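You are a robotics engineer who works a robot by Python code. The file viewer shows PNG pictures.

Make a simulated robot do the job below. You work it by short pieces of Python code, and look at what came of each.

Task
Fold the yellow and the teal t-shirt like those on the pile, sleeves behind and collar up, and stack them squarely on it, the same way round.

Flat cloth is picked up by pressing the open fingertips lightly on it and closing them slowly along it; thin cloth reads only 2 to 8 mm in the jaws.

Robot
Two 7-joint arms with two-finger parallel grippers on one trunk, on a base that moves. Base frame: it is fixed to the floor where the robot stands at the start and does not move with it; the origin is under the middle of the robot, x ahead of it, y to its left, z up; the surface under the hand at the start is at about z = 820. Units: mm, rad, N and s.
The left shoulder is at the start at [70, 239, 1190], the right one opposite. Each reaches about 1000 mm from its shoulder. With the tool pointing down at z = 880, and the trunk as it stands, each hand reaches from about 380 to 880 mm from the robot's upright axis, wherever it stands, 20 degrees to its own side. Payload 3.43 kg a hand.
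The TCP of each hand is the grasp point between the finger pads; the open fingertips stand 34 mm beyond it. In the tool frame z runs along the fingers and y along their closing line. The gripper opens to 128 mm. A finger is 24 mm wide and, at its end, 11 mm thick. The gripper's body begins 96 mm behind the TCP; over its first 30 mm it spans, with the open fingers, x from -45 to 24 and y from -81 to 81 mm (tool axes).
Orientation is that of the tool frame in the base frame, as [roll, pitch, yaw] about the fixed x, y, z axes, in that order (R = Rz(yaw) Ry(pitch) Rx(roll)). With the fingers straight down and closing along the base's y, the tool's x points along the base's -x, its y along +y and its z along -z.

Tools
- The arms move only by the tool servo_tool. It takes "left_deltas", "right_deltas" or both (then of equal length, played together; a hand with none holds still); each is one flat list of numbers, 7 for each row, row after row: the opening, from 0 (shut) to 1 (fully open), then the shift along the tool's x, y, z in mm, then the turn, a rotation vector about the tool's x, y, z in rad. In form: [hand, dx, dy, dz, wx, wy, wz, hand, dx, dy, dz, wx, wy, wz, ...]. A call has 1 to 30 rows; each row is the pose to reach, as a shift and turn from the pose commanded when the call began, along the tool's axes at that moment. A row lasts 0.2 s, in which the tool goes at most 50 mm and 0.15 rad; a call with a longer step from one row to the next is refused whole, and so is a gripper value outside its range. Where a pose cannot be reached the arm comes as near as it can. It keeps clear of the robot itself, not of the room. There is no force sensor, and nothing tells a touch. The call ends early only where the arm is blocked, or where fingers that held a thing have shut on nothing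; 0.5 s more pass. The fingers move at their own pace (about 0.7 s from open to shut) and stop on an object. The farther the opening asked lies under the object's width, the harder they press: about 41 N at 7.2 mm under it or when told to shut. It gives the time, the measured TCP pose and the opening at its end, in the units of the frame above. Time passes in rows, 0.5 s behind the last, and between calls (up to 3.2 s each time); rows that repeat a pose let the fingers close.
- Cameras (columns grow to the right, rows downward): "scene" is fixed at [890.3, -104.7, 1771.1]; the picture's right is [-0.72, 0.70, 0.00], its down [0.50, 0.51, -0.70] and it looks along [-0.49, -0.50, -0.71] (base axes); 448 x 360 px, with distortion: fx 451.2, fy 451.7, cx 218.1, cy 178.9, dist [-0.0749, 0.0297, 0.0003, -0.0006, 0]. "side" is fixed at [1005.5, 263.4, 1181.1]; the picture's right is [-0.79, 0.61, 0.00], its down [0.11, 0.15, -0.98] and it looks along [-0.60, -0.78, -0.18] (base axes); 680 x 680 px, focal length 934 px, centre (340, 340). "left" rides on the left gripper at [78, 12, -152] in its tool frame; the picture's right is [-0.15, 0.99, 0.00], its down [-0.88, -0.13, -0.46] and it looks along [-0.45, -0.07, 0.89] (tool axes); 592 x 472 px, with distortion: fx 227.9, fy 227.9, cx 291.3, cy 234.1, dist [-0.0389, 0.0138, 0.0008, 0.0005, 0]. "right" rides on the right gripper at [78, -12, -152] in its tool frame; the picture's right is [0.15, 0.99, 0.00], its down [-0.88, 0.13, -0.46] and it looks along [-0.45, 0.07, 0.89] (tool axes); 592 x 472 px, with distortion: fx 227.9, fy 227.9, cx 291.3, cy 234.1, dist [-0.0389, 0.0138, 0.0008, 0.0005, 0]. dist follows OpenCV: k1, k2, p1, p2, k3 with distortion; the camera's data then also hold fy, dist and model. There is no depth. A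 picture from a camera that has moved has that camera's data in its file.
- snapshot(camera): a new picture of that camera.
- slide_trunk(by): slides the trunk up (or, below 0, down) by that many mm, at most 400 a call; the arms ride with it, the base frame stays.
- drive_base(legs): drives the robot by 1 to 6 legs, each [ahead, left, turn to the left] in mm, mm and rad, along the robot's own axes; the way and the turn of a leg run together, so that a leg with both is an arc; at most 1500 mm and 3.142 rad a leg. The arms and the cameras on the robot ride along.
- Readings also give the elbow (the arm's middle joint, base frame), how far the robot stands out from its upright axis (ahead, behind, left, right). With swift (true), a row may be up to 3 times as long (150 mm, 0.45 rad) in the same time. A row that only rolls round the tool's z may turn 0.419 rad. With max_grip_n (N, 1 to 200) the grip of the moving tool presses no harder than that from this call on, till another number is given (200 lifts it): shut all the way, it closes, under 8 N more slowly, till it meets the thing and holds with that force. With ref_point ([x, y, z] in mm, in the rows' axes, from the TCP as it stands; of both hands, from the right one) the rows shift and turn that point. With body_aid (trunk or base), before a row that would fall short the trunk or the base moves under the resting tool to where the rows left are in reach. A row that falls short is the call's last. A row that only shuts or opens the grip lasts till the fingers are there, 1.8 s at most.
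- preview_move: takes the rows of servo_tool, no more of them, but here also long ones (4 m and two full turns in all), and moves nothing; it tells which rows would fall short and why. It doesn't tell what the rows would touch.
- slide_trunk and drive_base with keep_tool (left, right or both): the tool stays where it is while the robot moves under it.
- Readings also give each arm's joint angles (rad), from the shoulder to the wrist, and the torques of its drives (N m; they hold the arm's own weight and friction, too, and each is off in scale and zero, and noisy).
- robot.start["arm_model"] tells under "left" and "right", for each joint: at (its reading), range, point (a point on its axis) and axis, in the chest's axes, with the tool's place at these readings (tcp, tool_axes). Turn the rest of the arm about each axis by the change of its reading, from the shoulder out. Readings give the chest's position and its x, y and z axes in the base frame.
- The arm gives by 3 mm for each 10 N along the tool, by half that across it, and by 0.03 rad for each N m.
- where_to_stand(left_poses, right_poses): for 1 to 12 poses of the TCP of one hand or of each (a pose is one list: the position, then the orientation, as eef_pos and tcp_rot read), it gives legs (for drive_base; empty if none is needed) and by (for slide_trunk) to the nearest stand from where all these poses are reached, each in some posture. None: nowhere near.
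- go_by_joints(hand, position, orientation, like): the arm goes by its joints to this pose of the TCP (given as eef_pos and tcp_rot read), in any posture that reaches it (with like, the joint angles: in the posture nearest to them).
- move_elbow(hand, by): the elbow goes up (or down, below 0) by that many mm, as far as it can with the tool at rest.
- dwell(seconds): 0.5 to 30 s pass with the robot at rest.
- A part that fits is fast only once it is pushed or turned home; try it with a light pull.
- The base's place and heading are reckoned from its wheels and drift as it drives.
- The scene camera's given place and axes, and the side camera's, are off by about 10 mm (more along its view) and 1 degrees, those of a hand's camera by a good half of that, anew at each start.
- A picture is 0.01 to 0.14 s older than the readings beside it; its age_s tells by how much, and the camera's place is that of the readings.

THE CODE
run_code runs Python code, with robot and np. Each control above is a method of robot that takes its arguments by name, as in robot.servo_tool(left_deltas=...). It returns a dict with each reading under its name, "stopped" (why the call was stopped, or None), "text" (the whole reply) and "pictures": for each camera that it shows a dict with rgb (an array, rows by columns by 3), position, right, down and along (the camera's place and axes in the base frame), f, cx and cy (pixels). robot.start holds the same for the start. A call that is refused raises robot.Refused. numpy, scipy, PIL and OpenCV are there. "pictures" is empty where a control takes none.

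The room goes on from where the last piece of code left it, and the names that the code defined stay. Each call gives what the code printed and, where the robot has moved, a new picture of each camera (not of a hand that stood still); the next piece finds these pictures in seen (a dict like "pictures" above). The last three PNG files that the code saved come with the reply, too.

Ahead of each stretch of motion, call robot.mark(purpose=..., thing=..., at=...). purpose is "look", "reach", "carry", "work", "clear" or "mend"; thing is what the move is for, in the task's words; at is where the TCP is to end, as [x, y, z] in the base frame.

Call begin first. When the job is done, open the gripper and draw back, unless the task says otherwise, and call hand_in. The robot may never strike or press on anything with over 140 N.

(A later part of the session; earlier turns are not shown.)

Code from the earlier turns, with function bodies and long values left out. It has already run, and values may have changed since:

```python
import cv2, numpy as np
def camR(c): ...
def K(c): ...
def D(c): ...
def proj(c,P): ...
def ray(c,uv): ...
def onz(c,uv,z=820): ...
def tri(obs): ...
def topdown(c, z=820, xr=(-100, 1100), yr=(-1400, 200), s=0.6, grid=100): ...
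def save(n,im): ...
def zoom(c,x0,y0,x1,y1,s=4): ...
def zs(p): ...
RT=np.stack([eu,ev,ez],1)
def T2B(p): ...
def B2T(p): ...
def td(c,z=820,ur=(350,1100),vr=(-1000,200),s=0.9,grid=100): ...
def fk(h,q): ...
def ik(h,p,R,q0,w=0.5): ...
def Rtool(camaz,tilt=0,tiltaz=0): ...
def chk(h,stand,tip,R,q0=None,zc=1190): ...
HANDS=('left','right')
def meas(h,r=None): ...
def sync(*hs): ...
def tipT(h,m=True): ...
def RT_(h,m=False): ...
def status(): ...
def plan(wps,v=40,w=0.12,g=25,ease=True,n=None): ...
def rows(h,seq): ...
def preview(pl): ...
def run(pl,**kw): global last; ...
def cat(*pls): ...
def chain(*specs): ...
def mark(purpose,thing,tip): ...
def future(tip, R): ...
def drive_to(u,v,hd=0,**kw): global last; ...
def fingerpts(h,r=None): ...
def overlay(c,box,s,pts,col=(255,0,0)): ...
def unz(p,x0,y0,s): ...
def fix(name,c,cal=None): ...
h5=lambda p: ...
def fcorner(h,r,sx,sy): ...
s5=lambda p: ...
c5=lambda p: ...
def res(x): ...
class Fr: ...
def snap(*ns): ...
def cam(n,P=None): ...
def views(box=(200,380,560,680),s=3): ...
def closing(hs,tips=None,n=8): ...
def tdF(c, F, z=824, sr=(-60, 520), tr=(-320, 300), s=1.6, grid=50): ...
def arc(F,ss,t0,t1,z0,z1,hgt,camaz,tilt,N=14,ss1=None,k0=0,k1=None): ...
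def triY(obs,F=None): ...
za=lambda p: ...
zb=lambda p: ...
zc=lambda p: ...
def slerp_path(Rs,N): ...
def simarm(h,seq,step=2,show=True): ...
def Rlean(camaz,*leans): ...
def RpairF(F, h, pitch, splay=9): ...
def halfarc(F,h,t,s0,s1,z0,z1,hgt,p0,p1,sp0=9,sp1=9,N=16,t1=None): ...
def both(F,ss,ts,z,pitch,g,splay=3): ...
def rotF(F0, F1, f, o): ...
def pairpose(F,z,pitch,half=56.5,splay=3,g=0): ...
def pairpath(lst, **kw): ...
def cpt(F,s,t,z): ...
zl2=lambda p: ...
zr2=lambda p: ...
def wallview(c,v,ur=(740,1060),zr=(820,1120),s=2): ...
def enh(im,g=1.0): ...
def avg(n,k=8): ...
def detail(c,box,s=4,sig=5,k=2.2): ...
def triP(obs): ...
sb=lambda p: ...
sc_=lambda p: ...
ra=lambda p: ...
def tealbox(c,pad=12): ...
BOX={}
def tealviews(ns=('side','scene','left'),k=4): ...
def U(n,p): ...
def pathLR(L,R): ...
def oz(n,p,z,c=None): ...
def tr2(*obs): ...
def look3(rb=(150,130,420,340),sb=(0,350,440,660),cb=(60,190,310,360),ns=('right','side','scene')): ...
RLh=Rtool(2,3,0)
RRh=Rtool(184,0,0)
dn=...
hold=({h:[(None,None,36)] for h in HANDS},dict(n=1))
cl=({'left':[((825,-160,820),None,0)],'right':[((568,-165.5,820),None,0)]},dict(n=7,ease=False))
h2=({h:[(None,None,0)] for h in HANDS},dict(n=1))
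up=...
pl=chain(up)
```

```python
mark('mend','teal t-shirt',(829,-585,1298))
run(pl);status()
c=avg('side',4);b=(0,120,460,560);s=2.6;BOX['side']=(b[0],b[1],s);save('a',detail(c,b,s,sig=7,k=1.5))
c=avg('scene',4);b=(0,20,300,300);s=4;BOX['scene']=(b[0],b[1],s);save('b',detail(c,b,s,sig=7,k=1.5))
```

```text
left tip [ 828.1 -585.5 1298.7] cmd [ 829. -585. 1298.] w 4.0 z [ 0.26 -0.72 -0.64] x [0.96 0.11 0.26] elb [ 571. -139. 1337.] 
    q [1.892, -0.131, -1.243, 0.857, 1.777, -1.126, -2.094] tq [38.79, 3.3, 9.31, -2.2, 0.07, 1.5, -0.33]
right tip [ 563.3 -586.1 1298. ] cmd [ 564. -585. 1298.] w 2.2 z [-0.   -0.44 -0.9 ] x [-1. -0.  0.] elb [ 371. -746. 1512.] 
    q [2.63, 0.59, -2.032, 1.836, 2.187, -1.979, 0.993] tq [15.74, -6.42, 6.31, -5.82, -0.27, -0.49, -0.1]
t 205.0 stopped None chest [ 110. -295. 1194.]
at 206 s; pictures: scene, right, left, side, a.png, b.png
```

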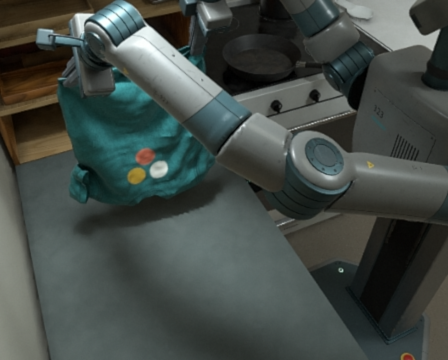

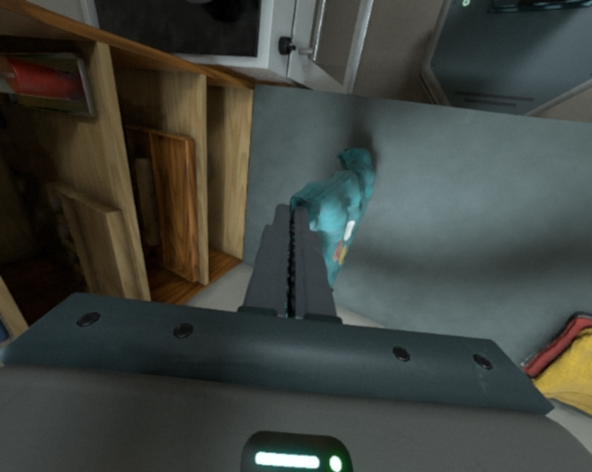

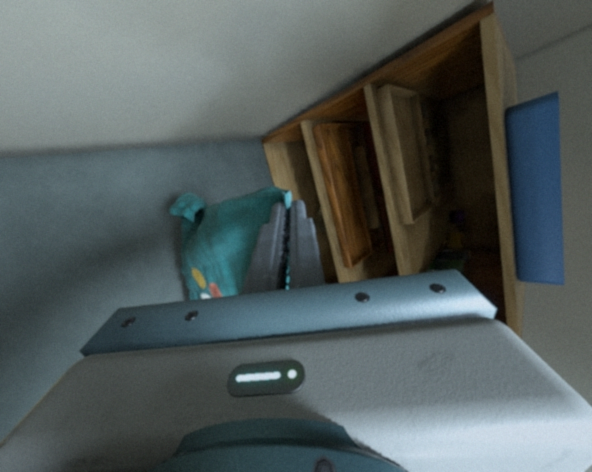

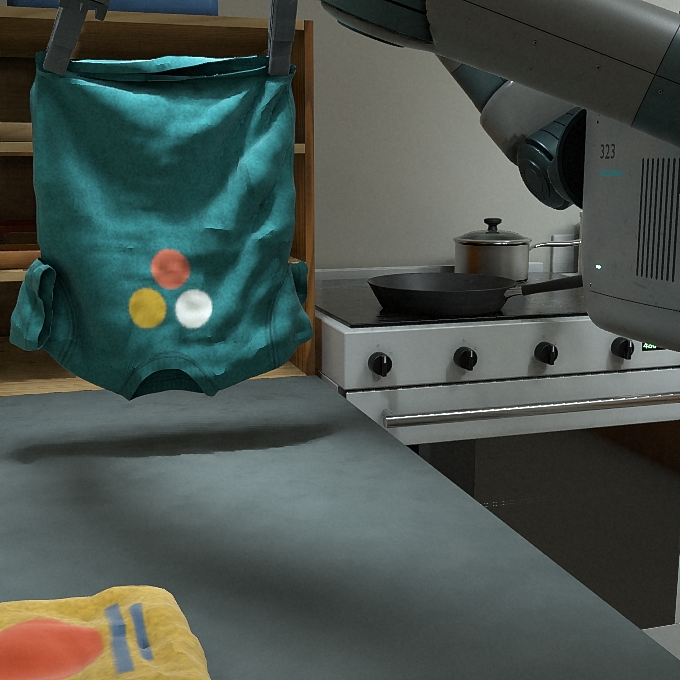

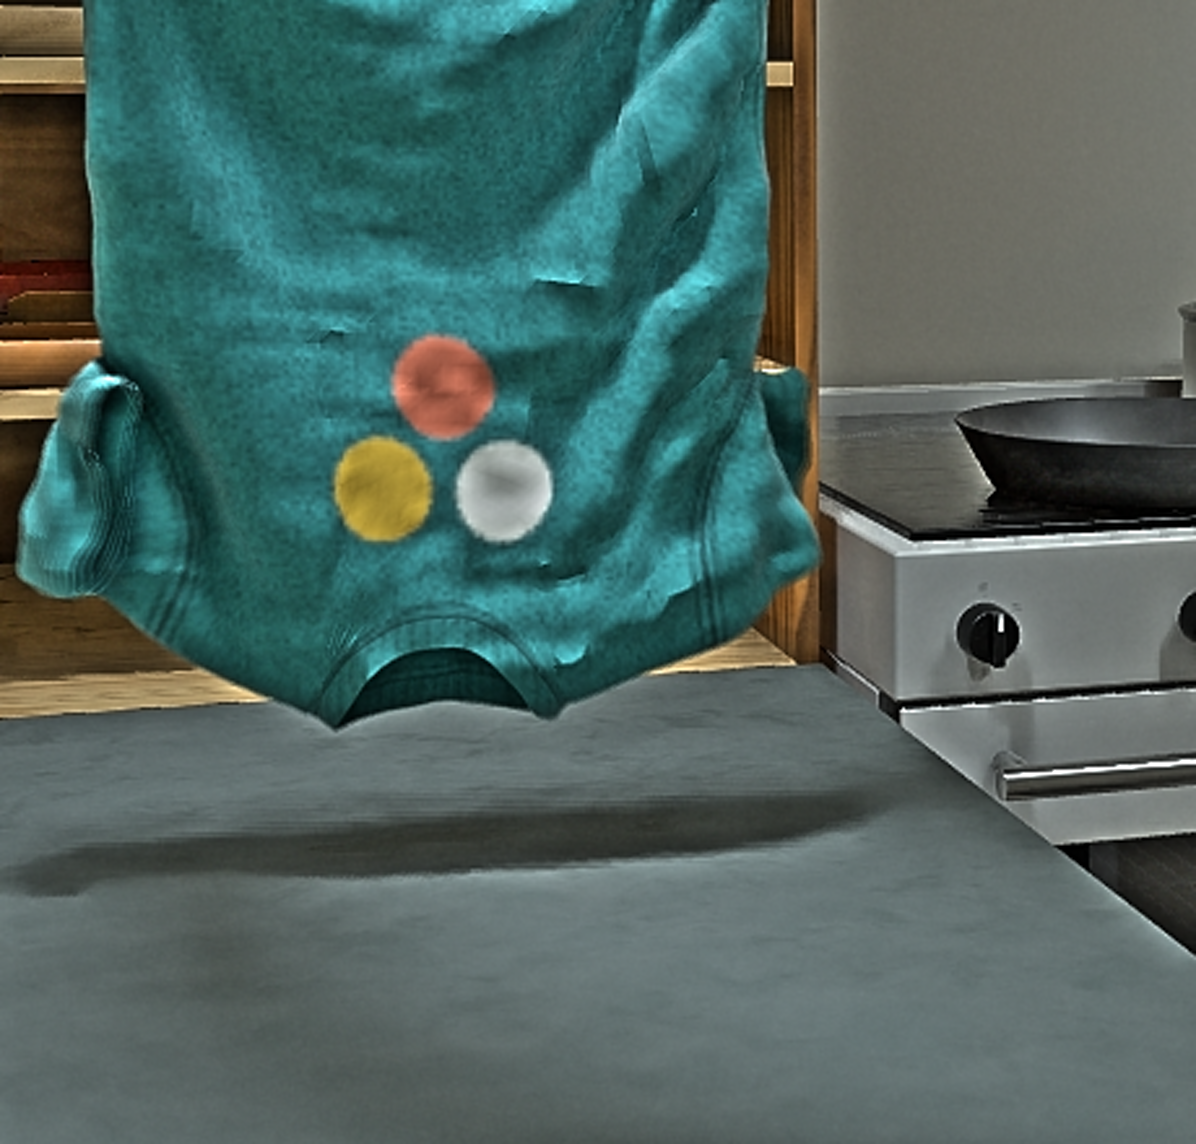

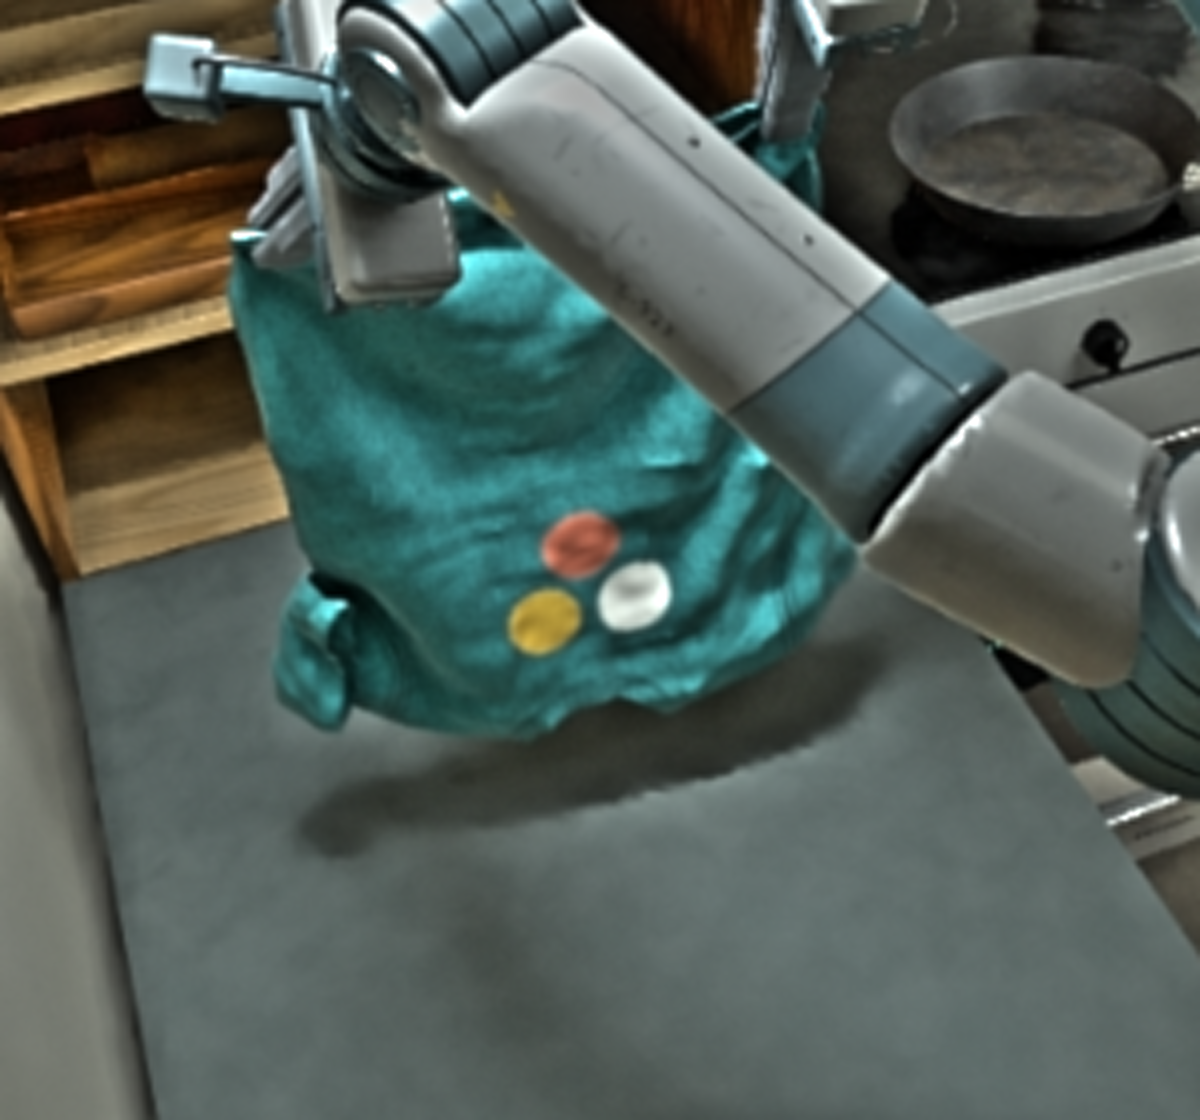

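```python
for nm,a,b in [('far collar',(335,728),(530,740)),('near collar',(555,716),(670,712)),('far cuff low',(85,598),(335,730)),('far cuff up',(130,380),(345,602)),('far armpit',(100,358),(310,570)),('far sleeve bend',(20,570),(278,690)),('dot red',(443,387),(580,545)),('dot y',(382,488),(545,622)),('dot w',(503,490),(635,597)),('near seam',(712,645),(790,640))]:
    print(nm,tr2(('side',a),('scene',b)))
c=avg('left',6);b=(150,170,300,310);s=8;BOX['left']=(b[0],b[1],s);save('a',detail(c,b,s,sig=7,k=1.5))
c=avg('right',6);b=(280,130,400,300);s=7;BOX['right']=(b[0],b[1],s);save('b',detail(c,b,s,sig=7,k=1.5))
```

```text
far collar (array([ 758., -593.,  893.]), array([1.3, 1.3]))
near collar (array([ 660., -577.,  895.]), array([5.2, 5.2]))
far cuff low (array([ 872., -583.,  966.]), array([0.9, 0.9]))
far cuff up (array([ 845., -579., 1067.]), array([0.3, 0.3]))
far armpit (array([ 858., -605., 1075.]), array([0.5, 0.5]))
far sleeve bend (array([ 899., -623.,  974.]), array([1.1, 1.1]))
dot red (array([ 705., -578., 1059.]), array([1.7, 1.7]))
dot y (array([ 735., -572., 1013.]), array([1.1, 1.1]))
dot w (array([ 678., -574., 1009.]), array([0.9, 0.9]))
near seam (array([ 576., -578.,  925.]), array([1.4, 1.4]))
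at 208 s; pictures: a.png, b.png
```

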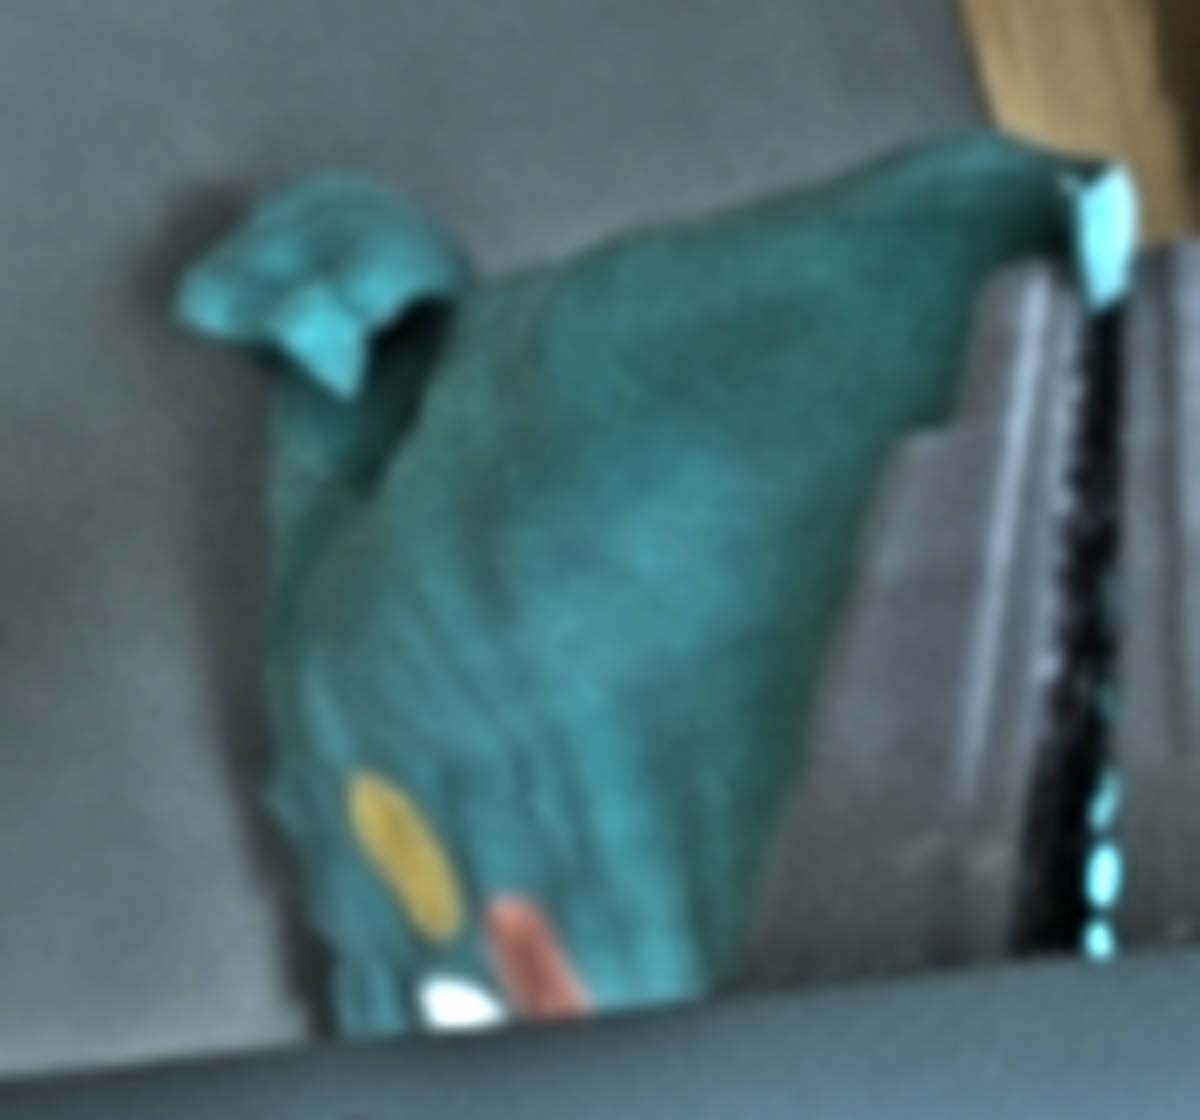

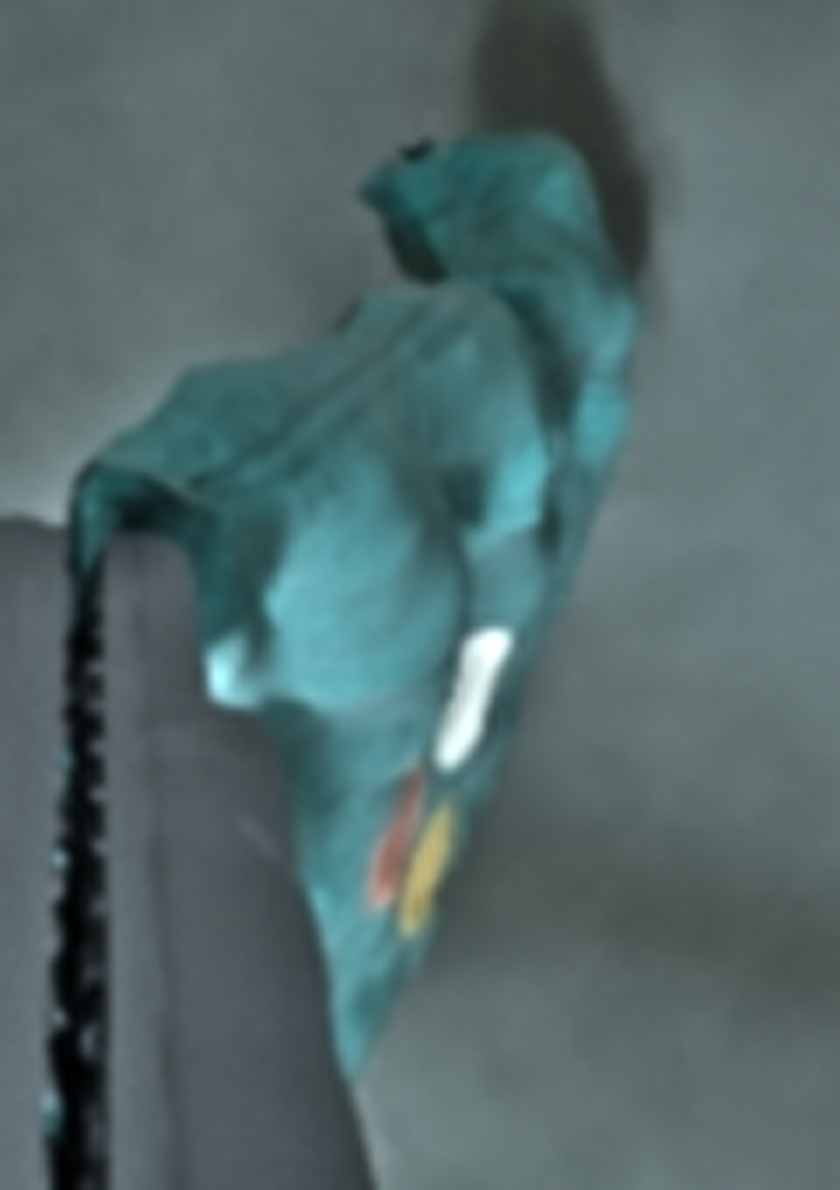

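```python
c=avg('side',6)
A=detail(c,(0,230,110,380),6,sig=7,k=1.5);B=detail(c,(240,230,350,380),6,sig=7,k=1.5)
print(type(A))
save('a',np.hstack([np.array(A),np.array(B)]))
print(robot.snapshot(camera='side')['text'][:600])
```

```text
<class 'numpy.ndarray'>
taken
at 208 s; pictures: a.png
```

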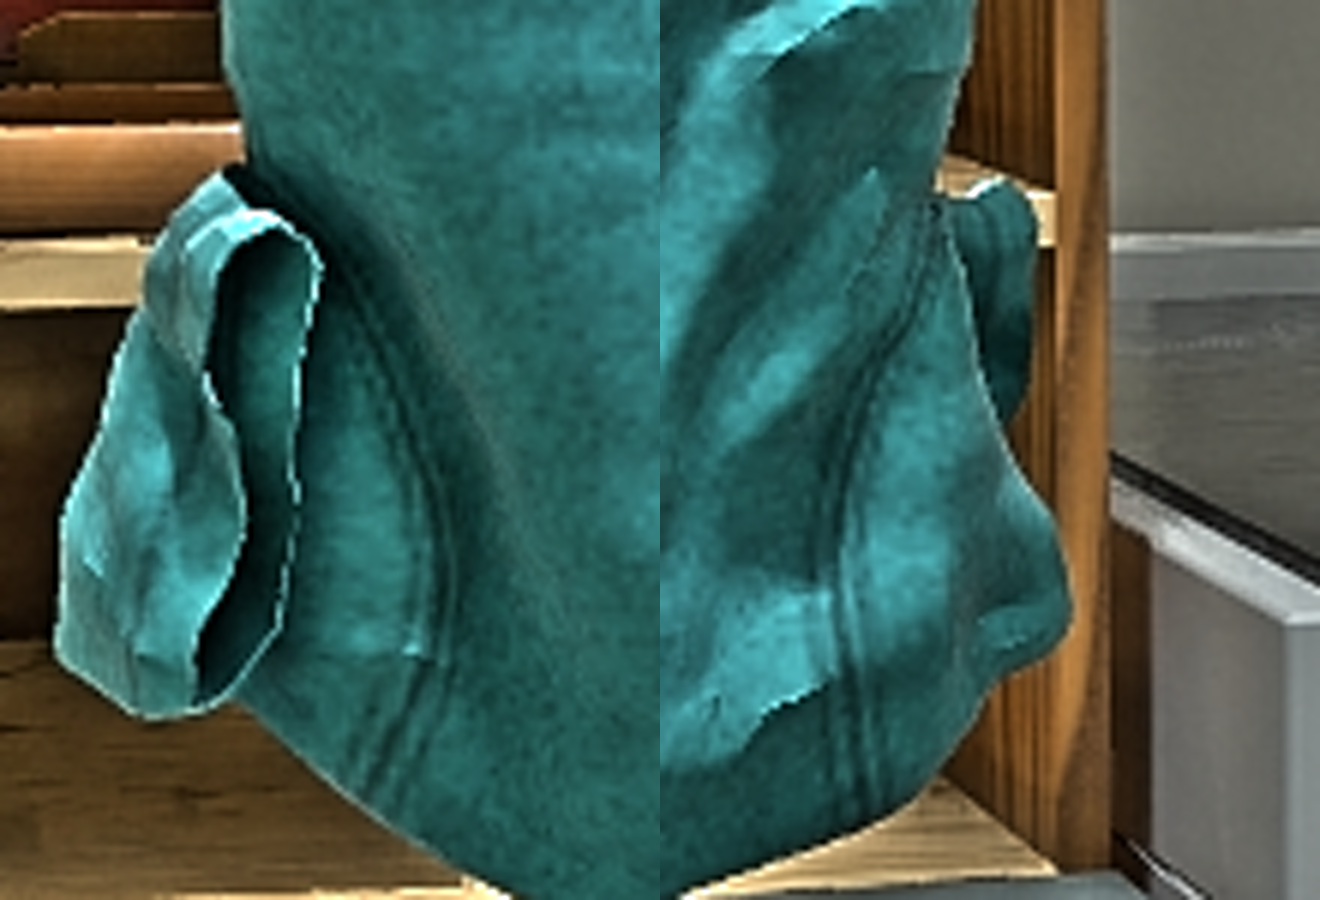

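```python
def laywp(lst):
    o={'left':[],'right':[]}
    for du,v,z,tl,ta,trr in lst:
        o['left'].append(((829+du,v,z),Rtool(0,tl,ta),0));o['right'].append(((563+du,v,z),Rtool(180,trr,-90),0))
    return o
A=[(30,-588,1275,50,-67,26),(54,-585,1245,50,-65,26),(58,-560,1215,48,-66,26),(58,-528,1190,45,-68,26),(56,-495,1160,41,-72,25),(22,-456,1122,37,-76,24),(-12,-415,1085,33,-80,23),(-14,-375,1050,30,-82,22)]
pl=plan(laywp(A),v=24);preview(pl)
simarm('left',pl['left'],step=4);simarm('right',pl['right'],step=4)
```

```text
17 rows; every row is in reach
[ 838. -586. 1291.] e 0.0 elb [ 571. -150. 1331.] wr [ 765. -393. 1464.] [ 1.88 -0.16 -1.25  0.79  1.78 -1.12 -2.14]
[ 886. -565. 1221.] e 0.0 elb [ 582. -149. 1294.] wr [ 803. -381. 1400.] [ 1.79 -0.15 -1.29  0.73  1.74 -1.08 -2.25]
[ 884. -493. 1158.] e 0.0 elb [ 596. -100. 1268.] wr [ 829. -325. 1363.] [ 1.73 -0.04 -1.31  0.82  1.78 -1.2  -2.29]
[ 833. -434. 1102.] e 0.0 elb [ 601.  -23. 1244.] wr [ 801. -283. 1324.] [ 1.67  0.14 -1.37  1.15  1.78 -1.24 -2.14]
[ 815. -375. 1050.] e 0.0 elb [ 597.   25. 1222.] wr [ 796. -241. 1284.] [ 1.62  0.25 -1.41  1.28  1.78 -1.27 -2.13]
[ 815. -375. 1050.] e 0.0 elb [ 597.   25. 1222.] wr [ 796. -241. 1284.] [ 1.62  0.25 -1.41  1.28  1.78 -1.27 -2.13]
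[ 573. -586. 1291.] e 0.0 elb [ 381. -744. 1507.] wr [ 573. -468. 1533.] [ 2.6   0.59 -2.04  1.82  2.16 -1.96  0.98]
[ 620. -565. 1221.] e 0.0 elb [ 429. -725. 1483.] wr [ 620. -447. 1464.] [ 2.47  0.53 -2.08  1.82  2.07 -1.84  1.02]
[ 618. -493. 1158.] e 0.0 elb [ 469. -675. 1474.] wr [ 618. -380. 1403.] [ 2.37  0.41 -2.06  1.87  2.09 -1.7   1.19]
[ 567. -434. 1102.] e 0.0 elb [ 489. -633. 1471.] wr [ 567. -327. 1350.] [ 2.33  0.31 -2.03  2.02  2.13 -1.55  1.42]
[ 549. -375. 1050.] e 0.0 elb [ 517. -575. 1452.] wr [ 549. -274. 1300.] [ 2.25  0.17 -2.02  2.03  2.11 -1.44  1.56]
[ 549. -375. 1050.] e 0.0 elb [ 517. -575. 1452.] wr [ 549. -274. 1300.] [ 2.25  0.17 -2.02  2.03  2.11 -1.44  1.56]
at 208 s; pictures: scene, side
```

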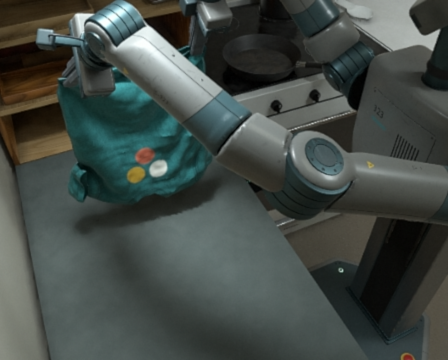

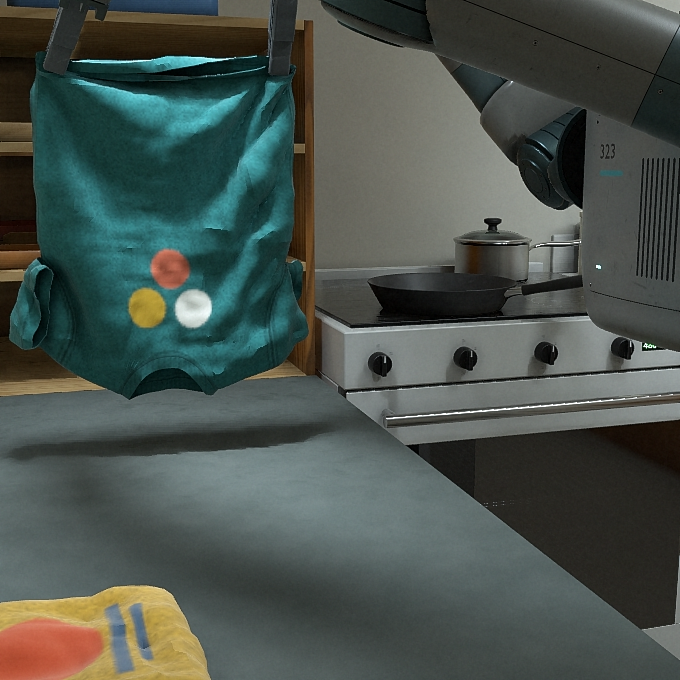

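```python
mark('mend','teal t-shirt',(815,-130,836))
pl=plan(laywp(A[:5]),v=24)
run(pl);status()
c=avg('side',2);b=(0,300,340,500);s=3.6;BOX['side']=(b[0],b[1],s);save('a',detail(c,b,s,sig=7,k=1.5))
c=avg('scene',2);b=(30,150,250,290);s=5.5;BOX['scene']=(b[0],b[1],s);save('b',detail(c,b,s,sig=7,k=1.5))
c=avg('left',2);b=(150,150,330,310);s=6;BOX['left']=(b[0],b[1],s);save('c',detail(c,b,s,sig=7,k=1.5))
```

```text
left tip [ 885.3 -494.9 1160.9] cmd [ 885. -495. 1160.] w 4.0 z [ 0.21 -0.62 -0.75] x [0.98 0.07 0.21] elb [ 595.  -96. 1270.] 
    q [1.733, -0.028, -1.309, 0.85, 1.773, -1.197, -2.264] tq [42.67, 2.21, 9.08, -2.63, 0.16, 1.45, -0.26]
right tip [ 619.1 -495.1 1160.7] cmd [ 619. -495. 1160.] w 2.2 z [-0.   -0.42 -0.91] x [-1.  0.  0.] elb [ 464. -676. 1477.] 
    q [2.388, 0.41, -2.061, 1.874, 2.101, -1.709, 1.194] tq [20.47, -2.15, 7.3, -5.22, -0.13, -0.46, -0.05]
t 211.4 stopped None chest [ 111. -294. 1192.]
at 212 s; pictures: scene, right, left, side, a.png, b.png, c.png
```

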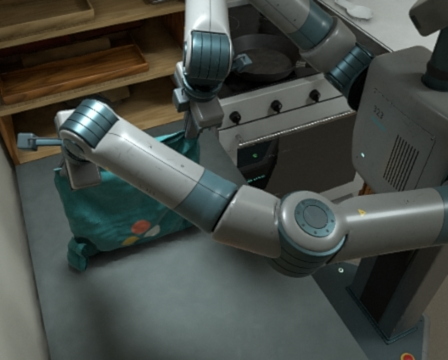

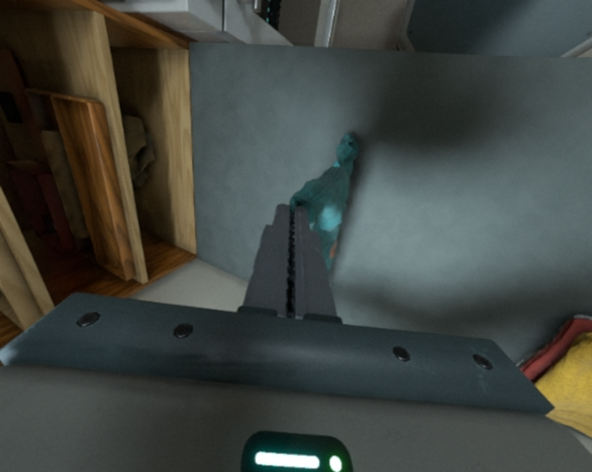

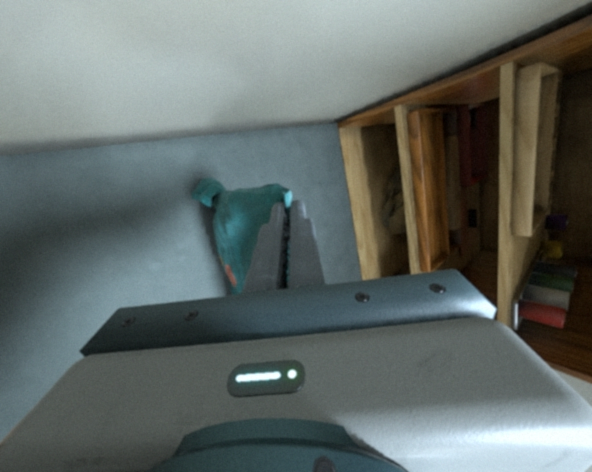

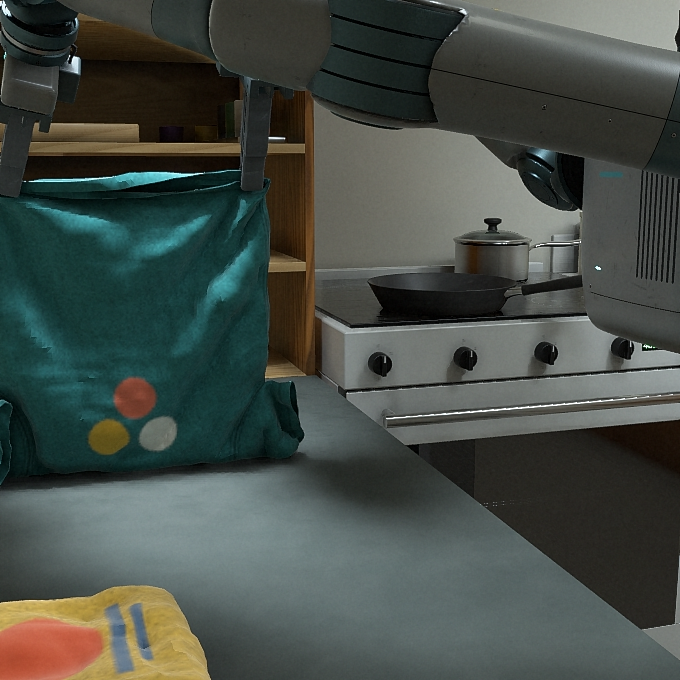

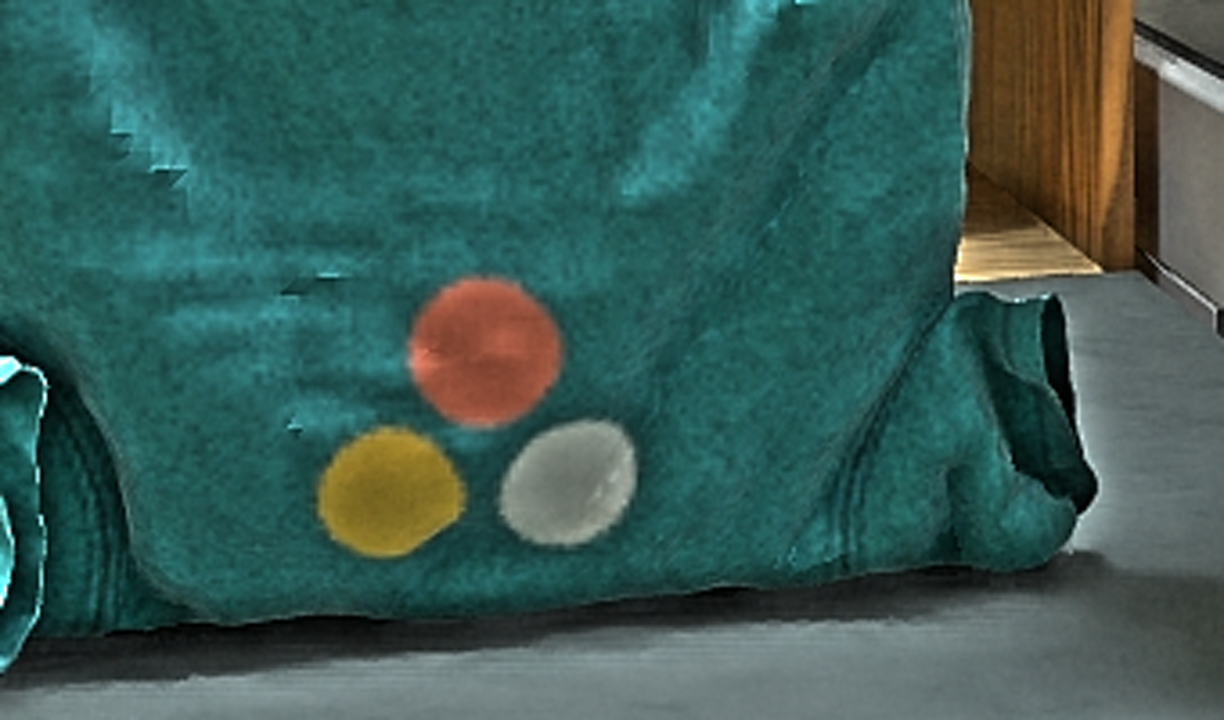

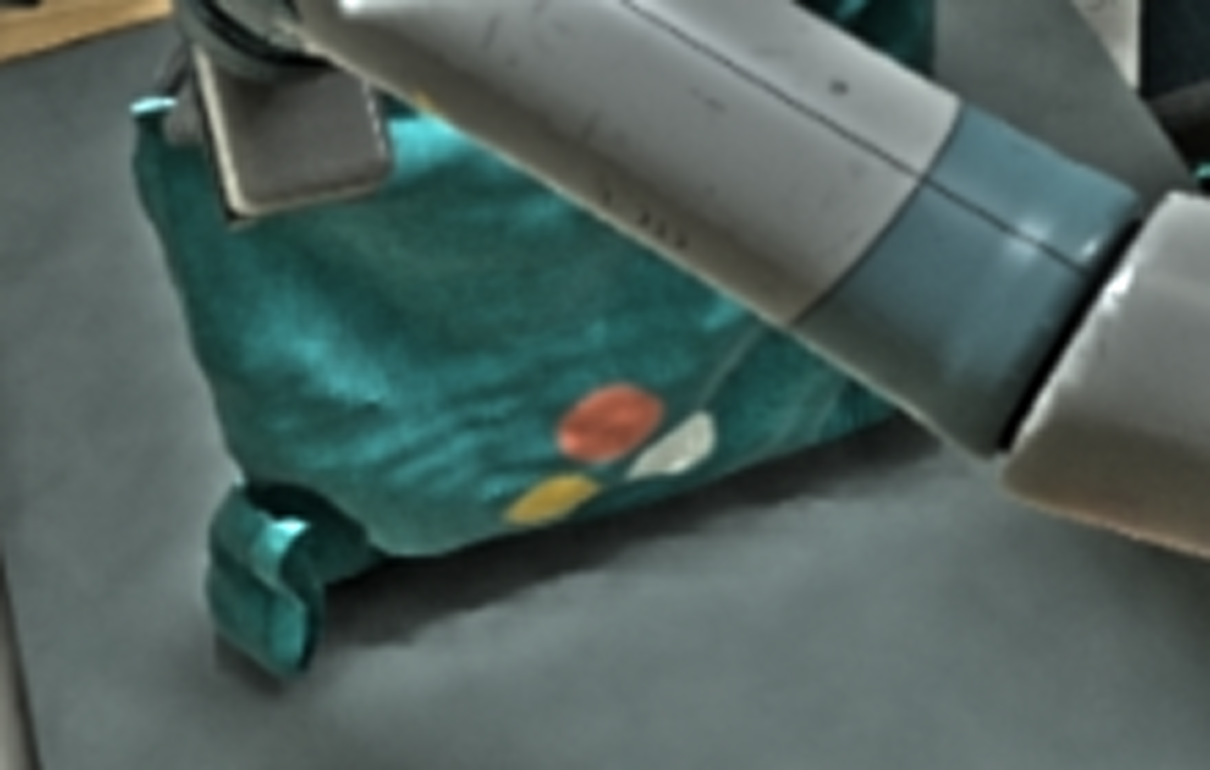

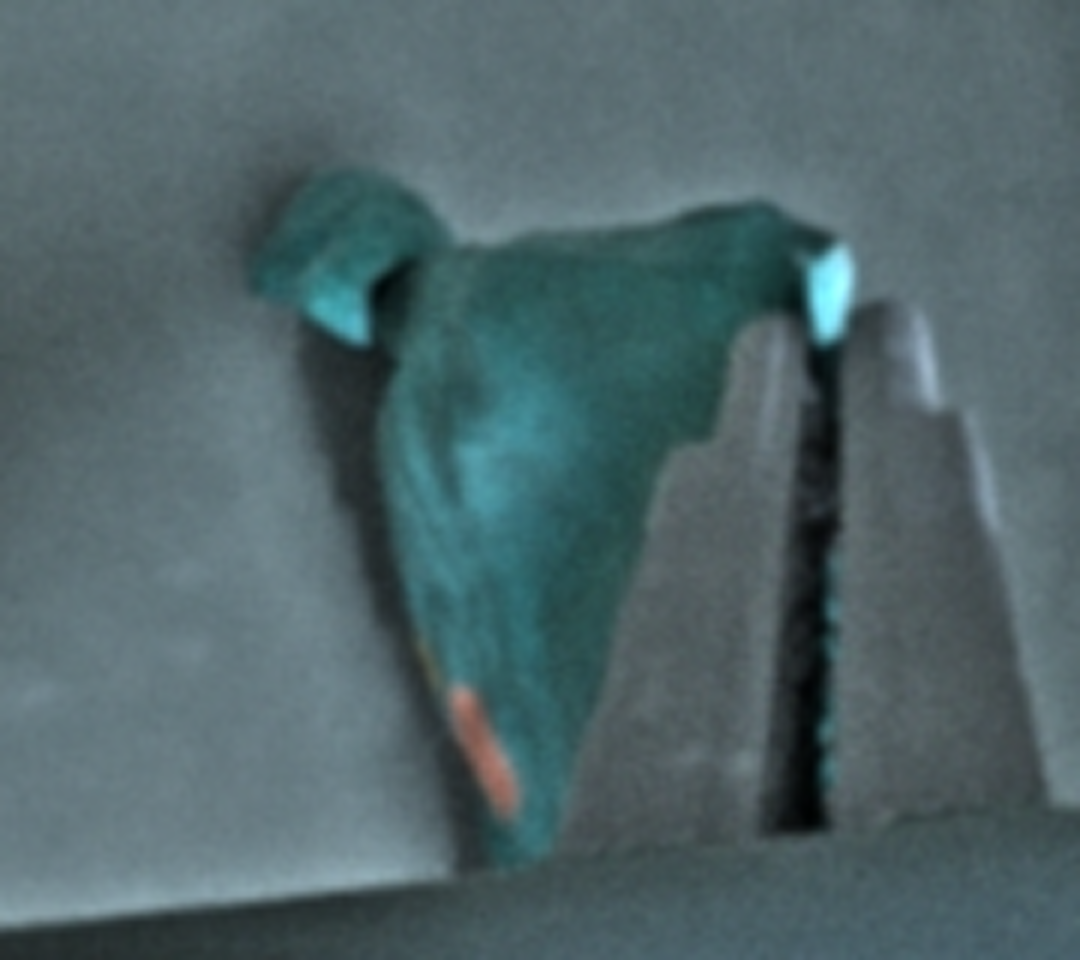

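```python
B=[(50,-483,1145,40,-73,25),(18,-460,1122,37,-76,24),(-14,-432,1098,34,-79,23),(-22,-405,1075,31,-81,22)]
pl=plan(laywp(B),v=22)
run(pl);status()
c=avg('side',2);b=(0,300,380,540);s=3.2;BOX['side']=(b[0],b[1],s);save('a',detail(c,b,s,sig=7,k=1.5))
c=avg('scene',2);b=(50,170,270,310);s=5.5;BOX['scene']=(b[0],b[1],s);save('b',detail(c,b,s,sig=7,k=1.5))
c=avg('left',2);b=(170,120,370,310);s=5;BOX['left']=(b[0],b[1],s);save('c',detail(c,b,s,sig=7,k=1.5))
```

```text
left tip [ 806.8 -404.8 1075.5] cmd [ 807. -405. 1075.] w 4.0 z [ 0.08 -0.51 -0.86] x [1.   0.02 0.08] elb [ 597.   10. 1241.] 
    q [1.67, 0.222, -1.41, 1.299, 1.787, -1.255, -2.066] tq [40.81, 0.47, 11.15, -2.87, 0.03, 1.14, -0.38]
right tip [ 541.3 -405.7 1075.1] cmd [ 541. -405. 1075.] w 2.2 z [ 0.   -0.38 -0.93] x [-1. -0.  0.] elb [ 497. -608. 1470.] 
    q [2.314, 0.246, -2.012, 2.094, 2.135, -1.466, 1.538] tq [19.37, 1.31, 6.38, -4.72, -0.01, -0.54, -0.05]
t 216.3 stopped None chest [ 111. -293. 1194.]
at 216 s; pictures: scene, right, left, side, a.png, b.png, c.png
```

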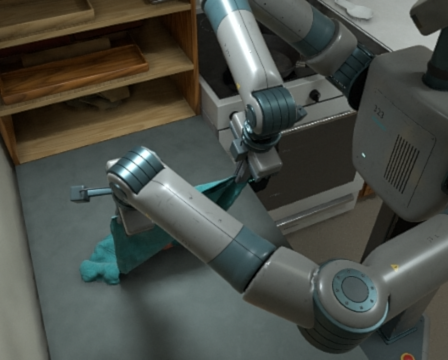

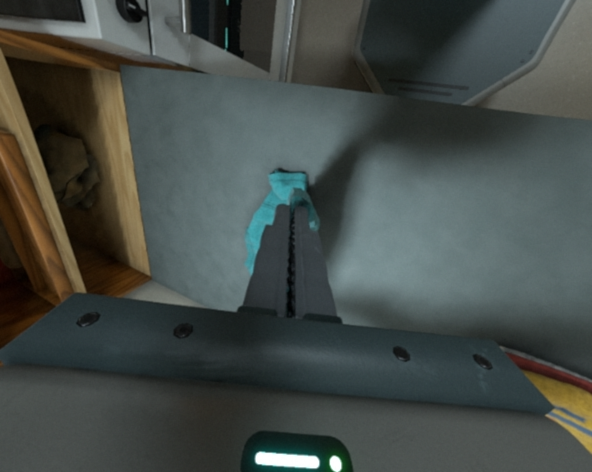

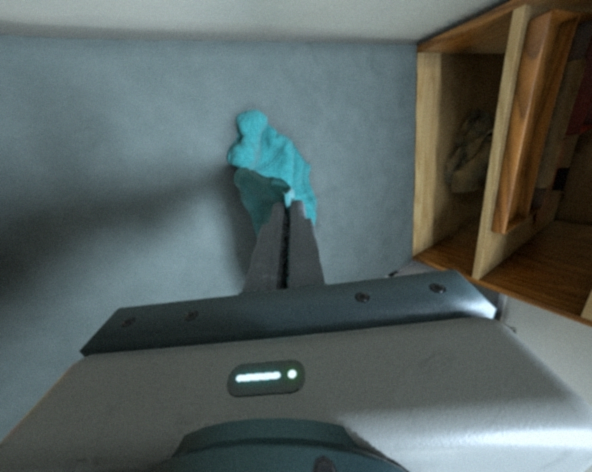

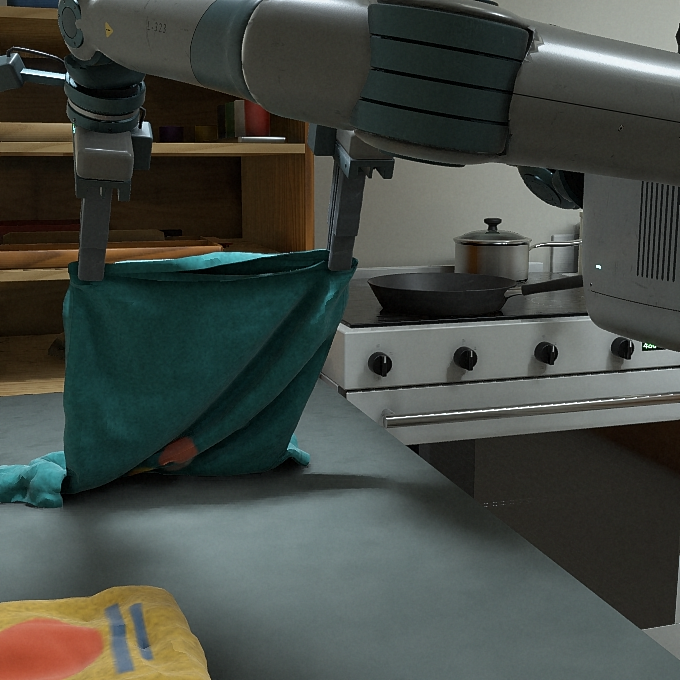

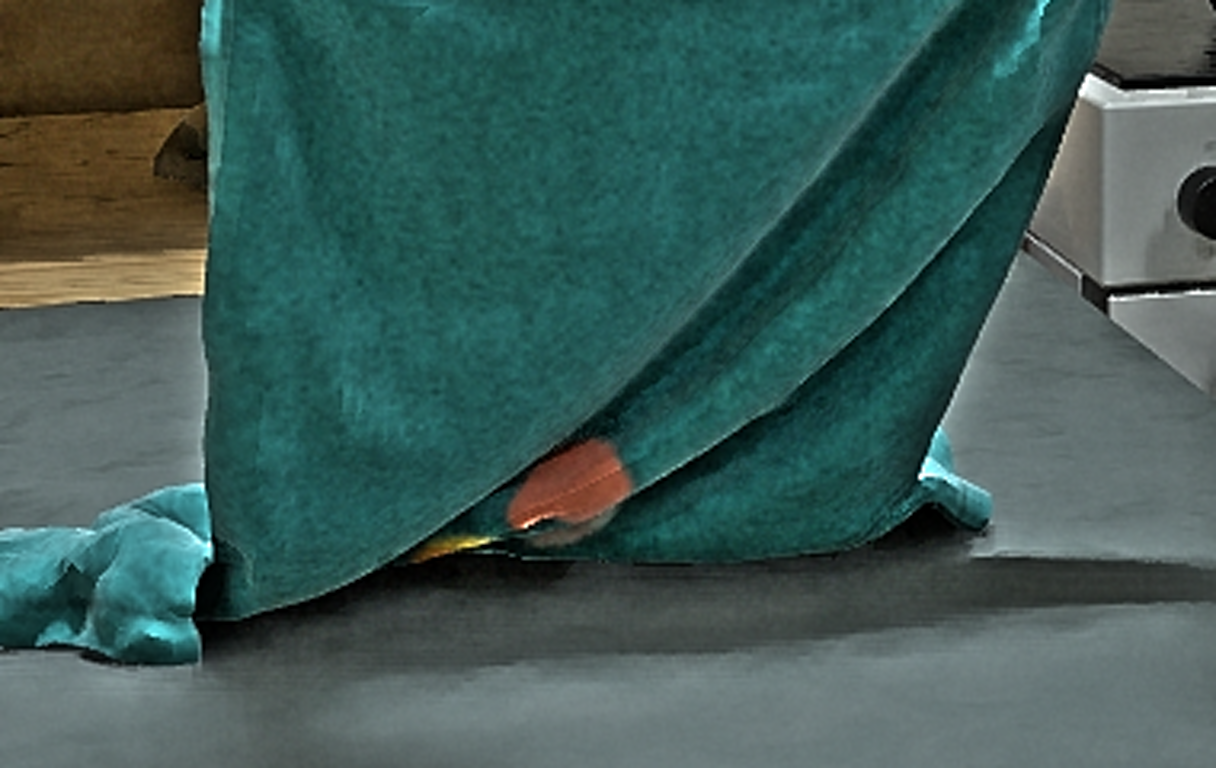

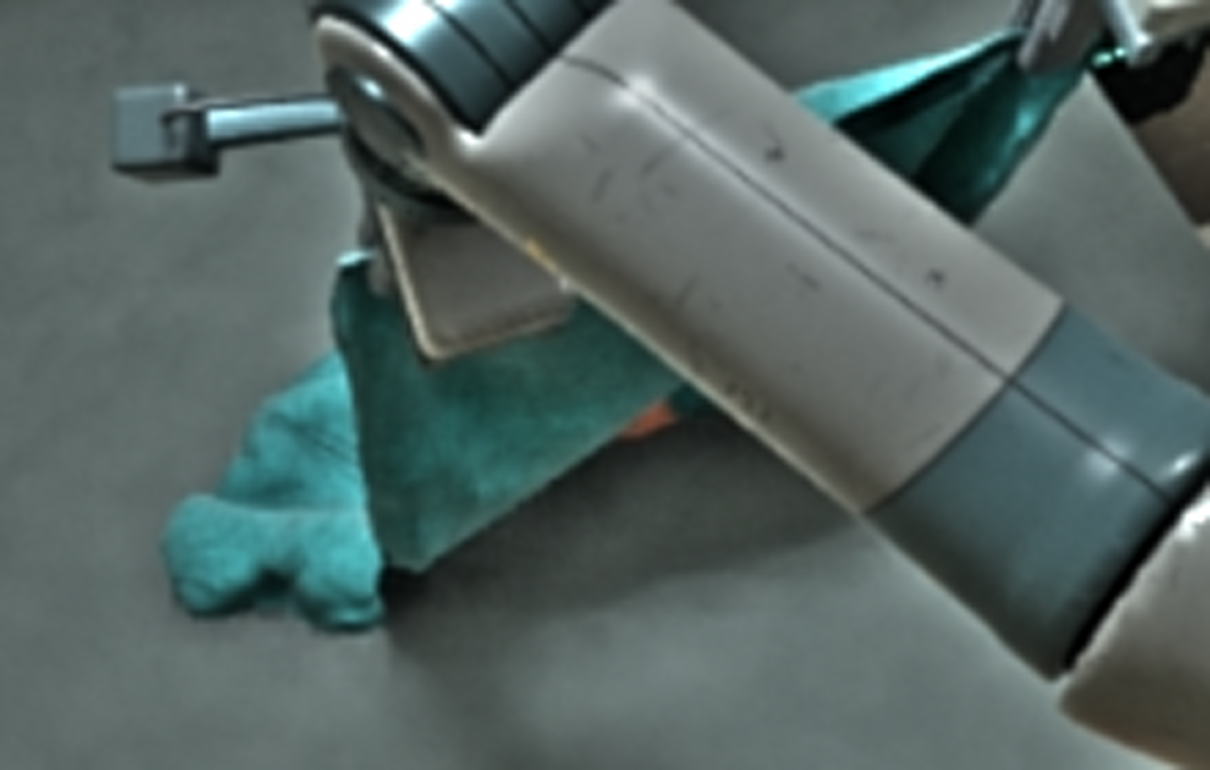

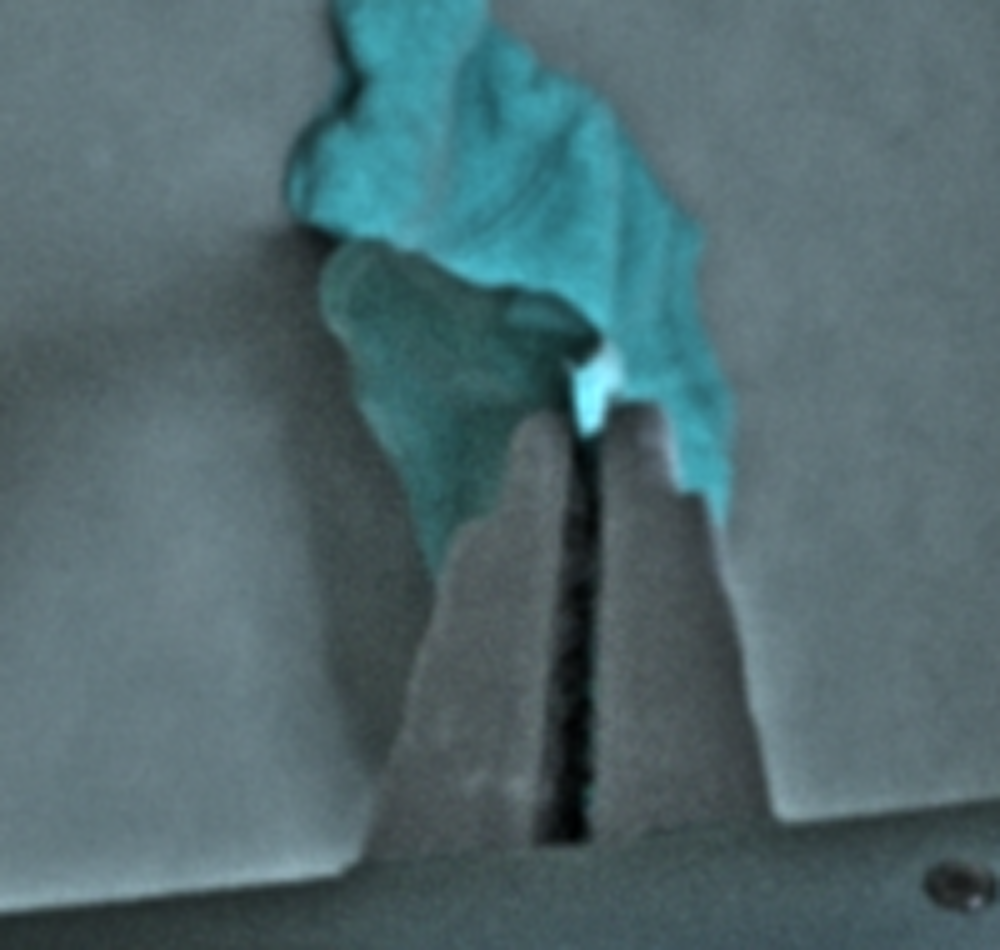

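```python
snap()
save('a',td(cam('left'),826,(480,1030),(-680,-300),2.0,50))
save('b',td(cam('right'),826,(480,1030),(-680,-300),2.0,50))
save('c',td(cam('scene'),826,(480,1030),(-680,-300),2.0,50))
```

```text
at 216 s; pictures: a.png, b.png, c.png
```

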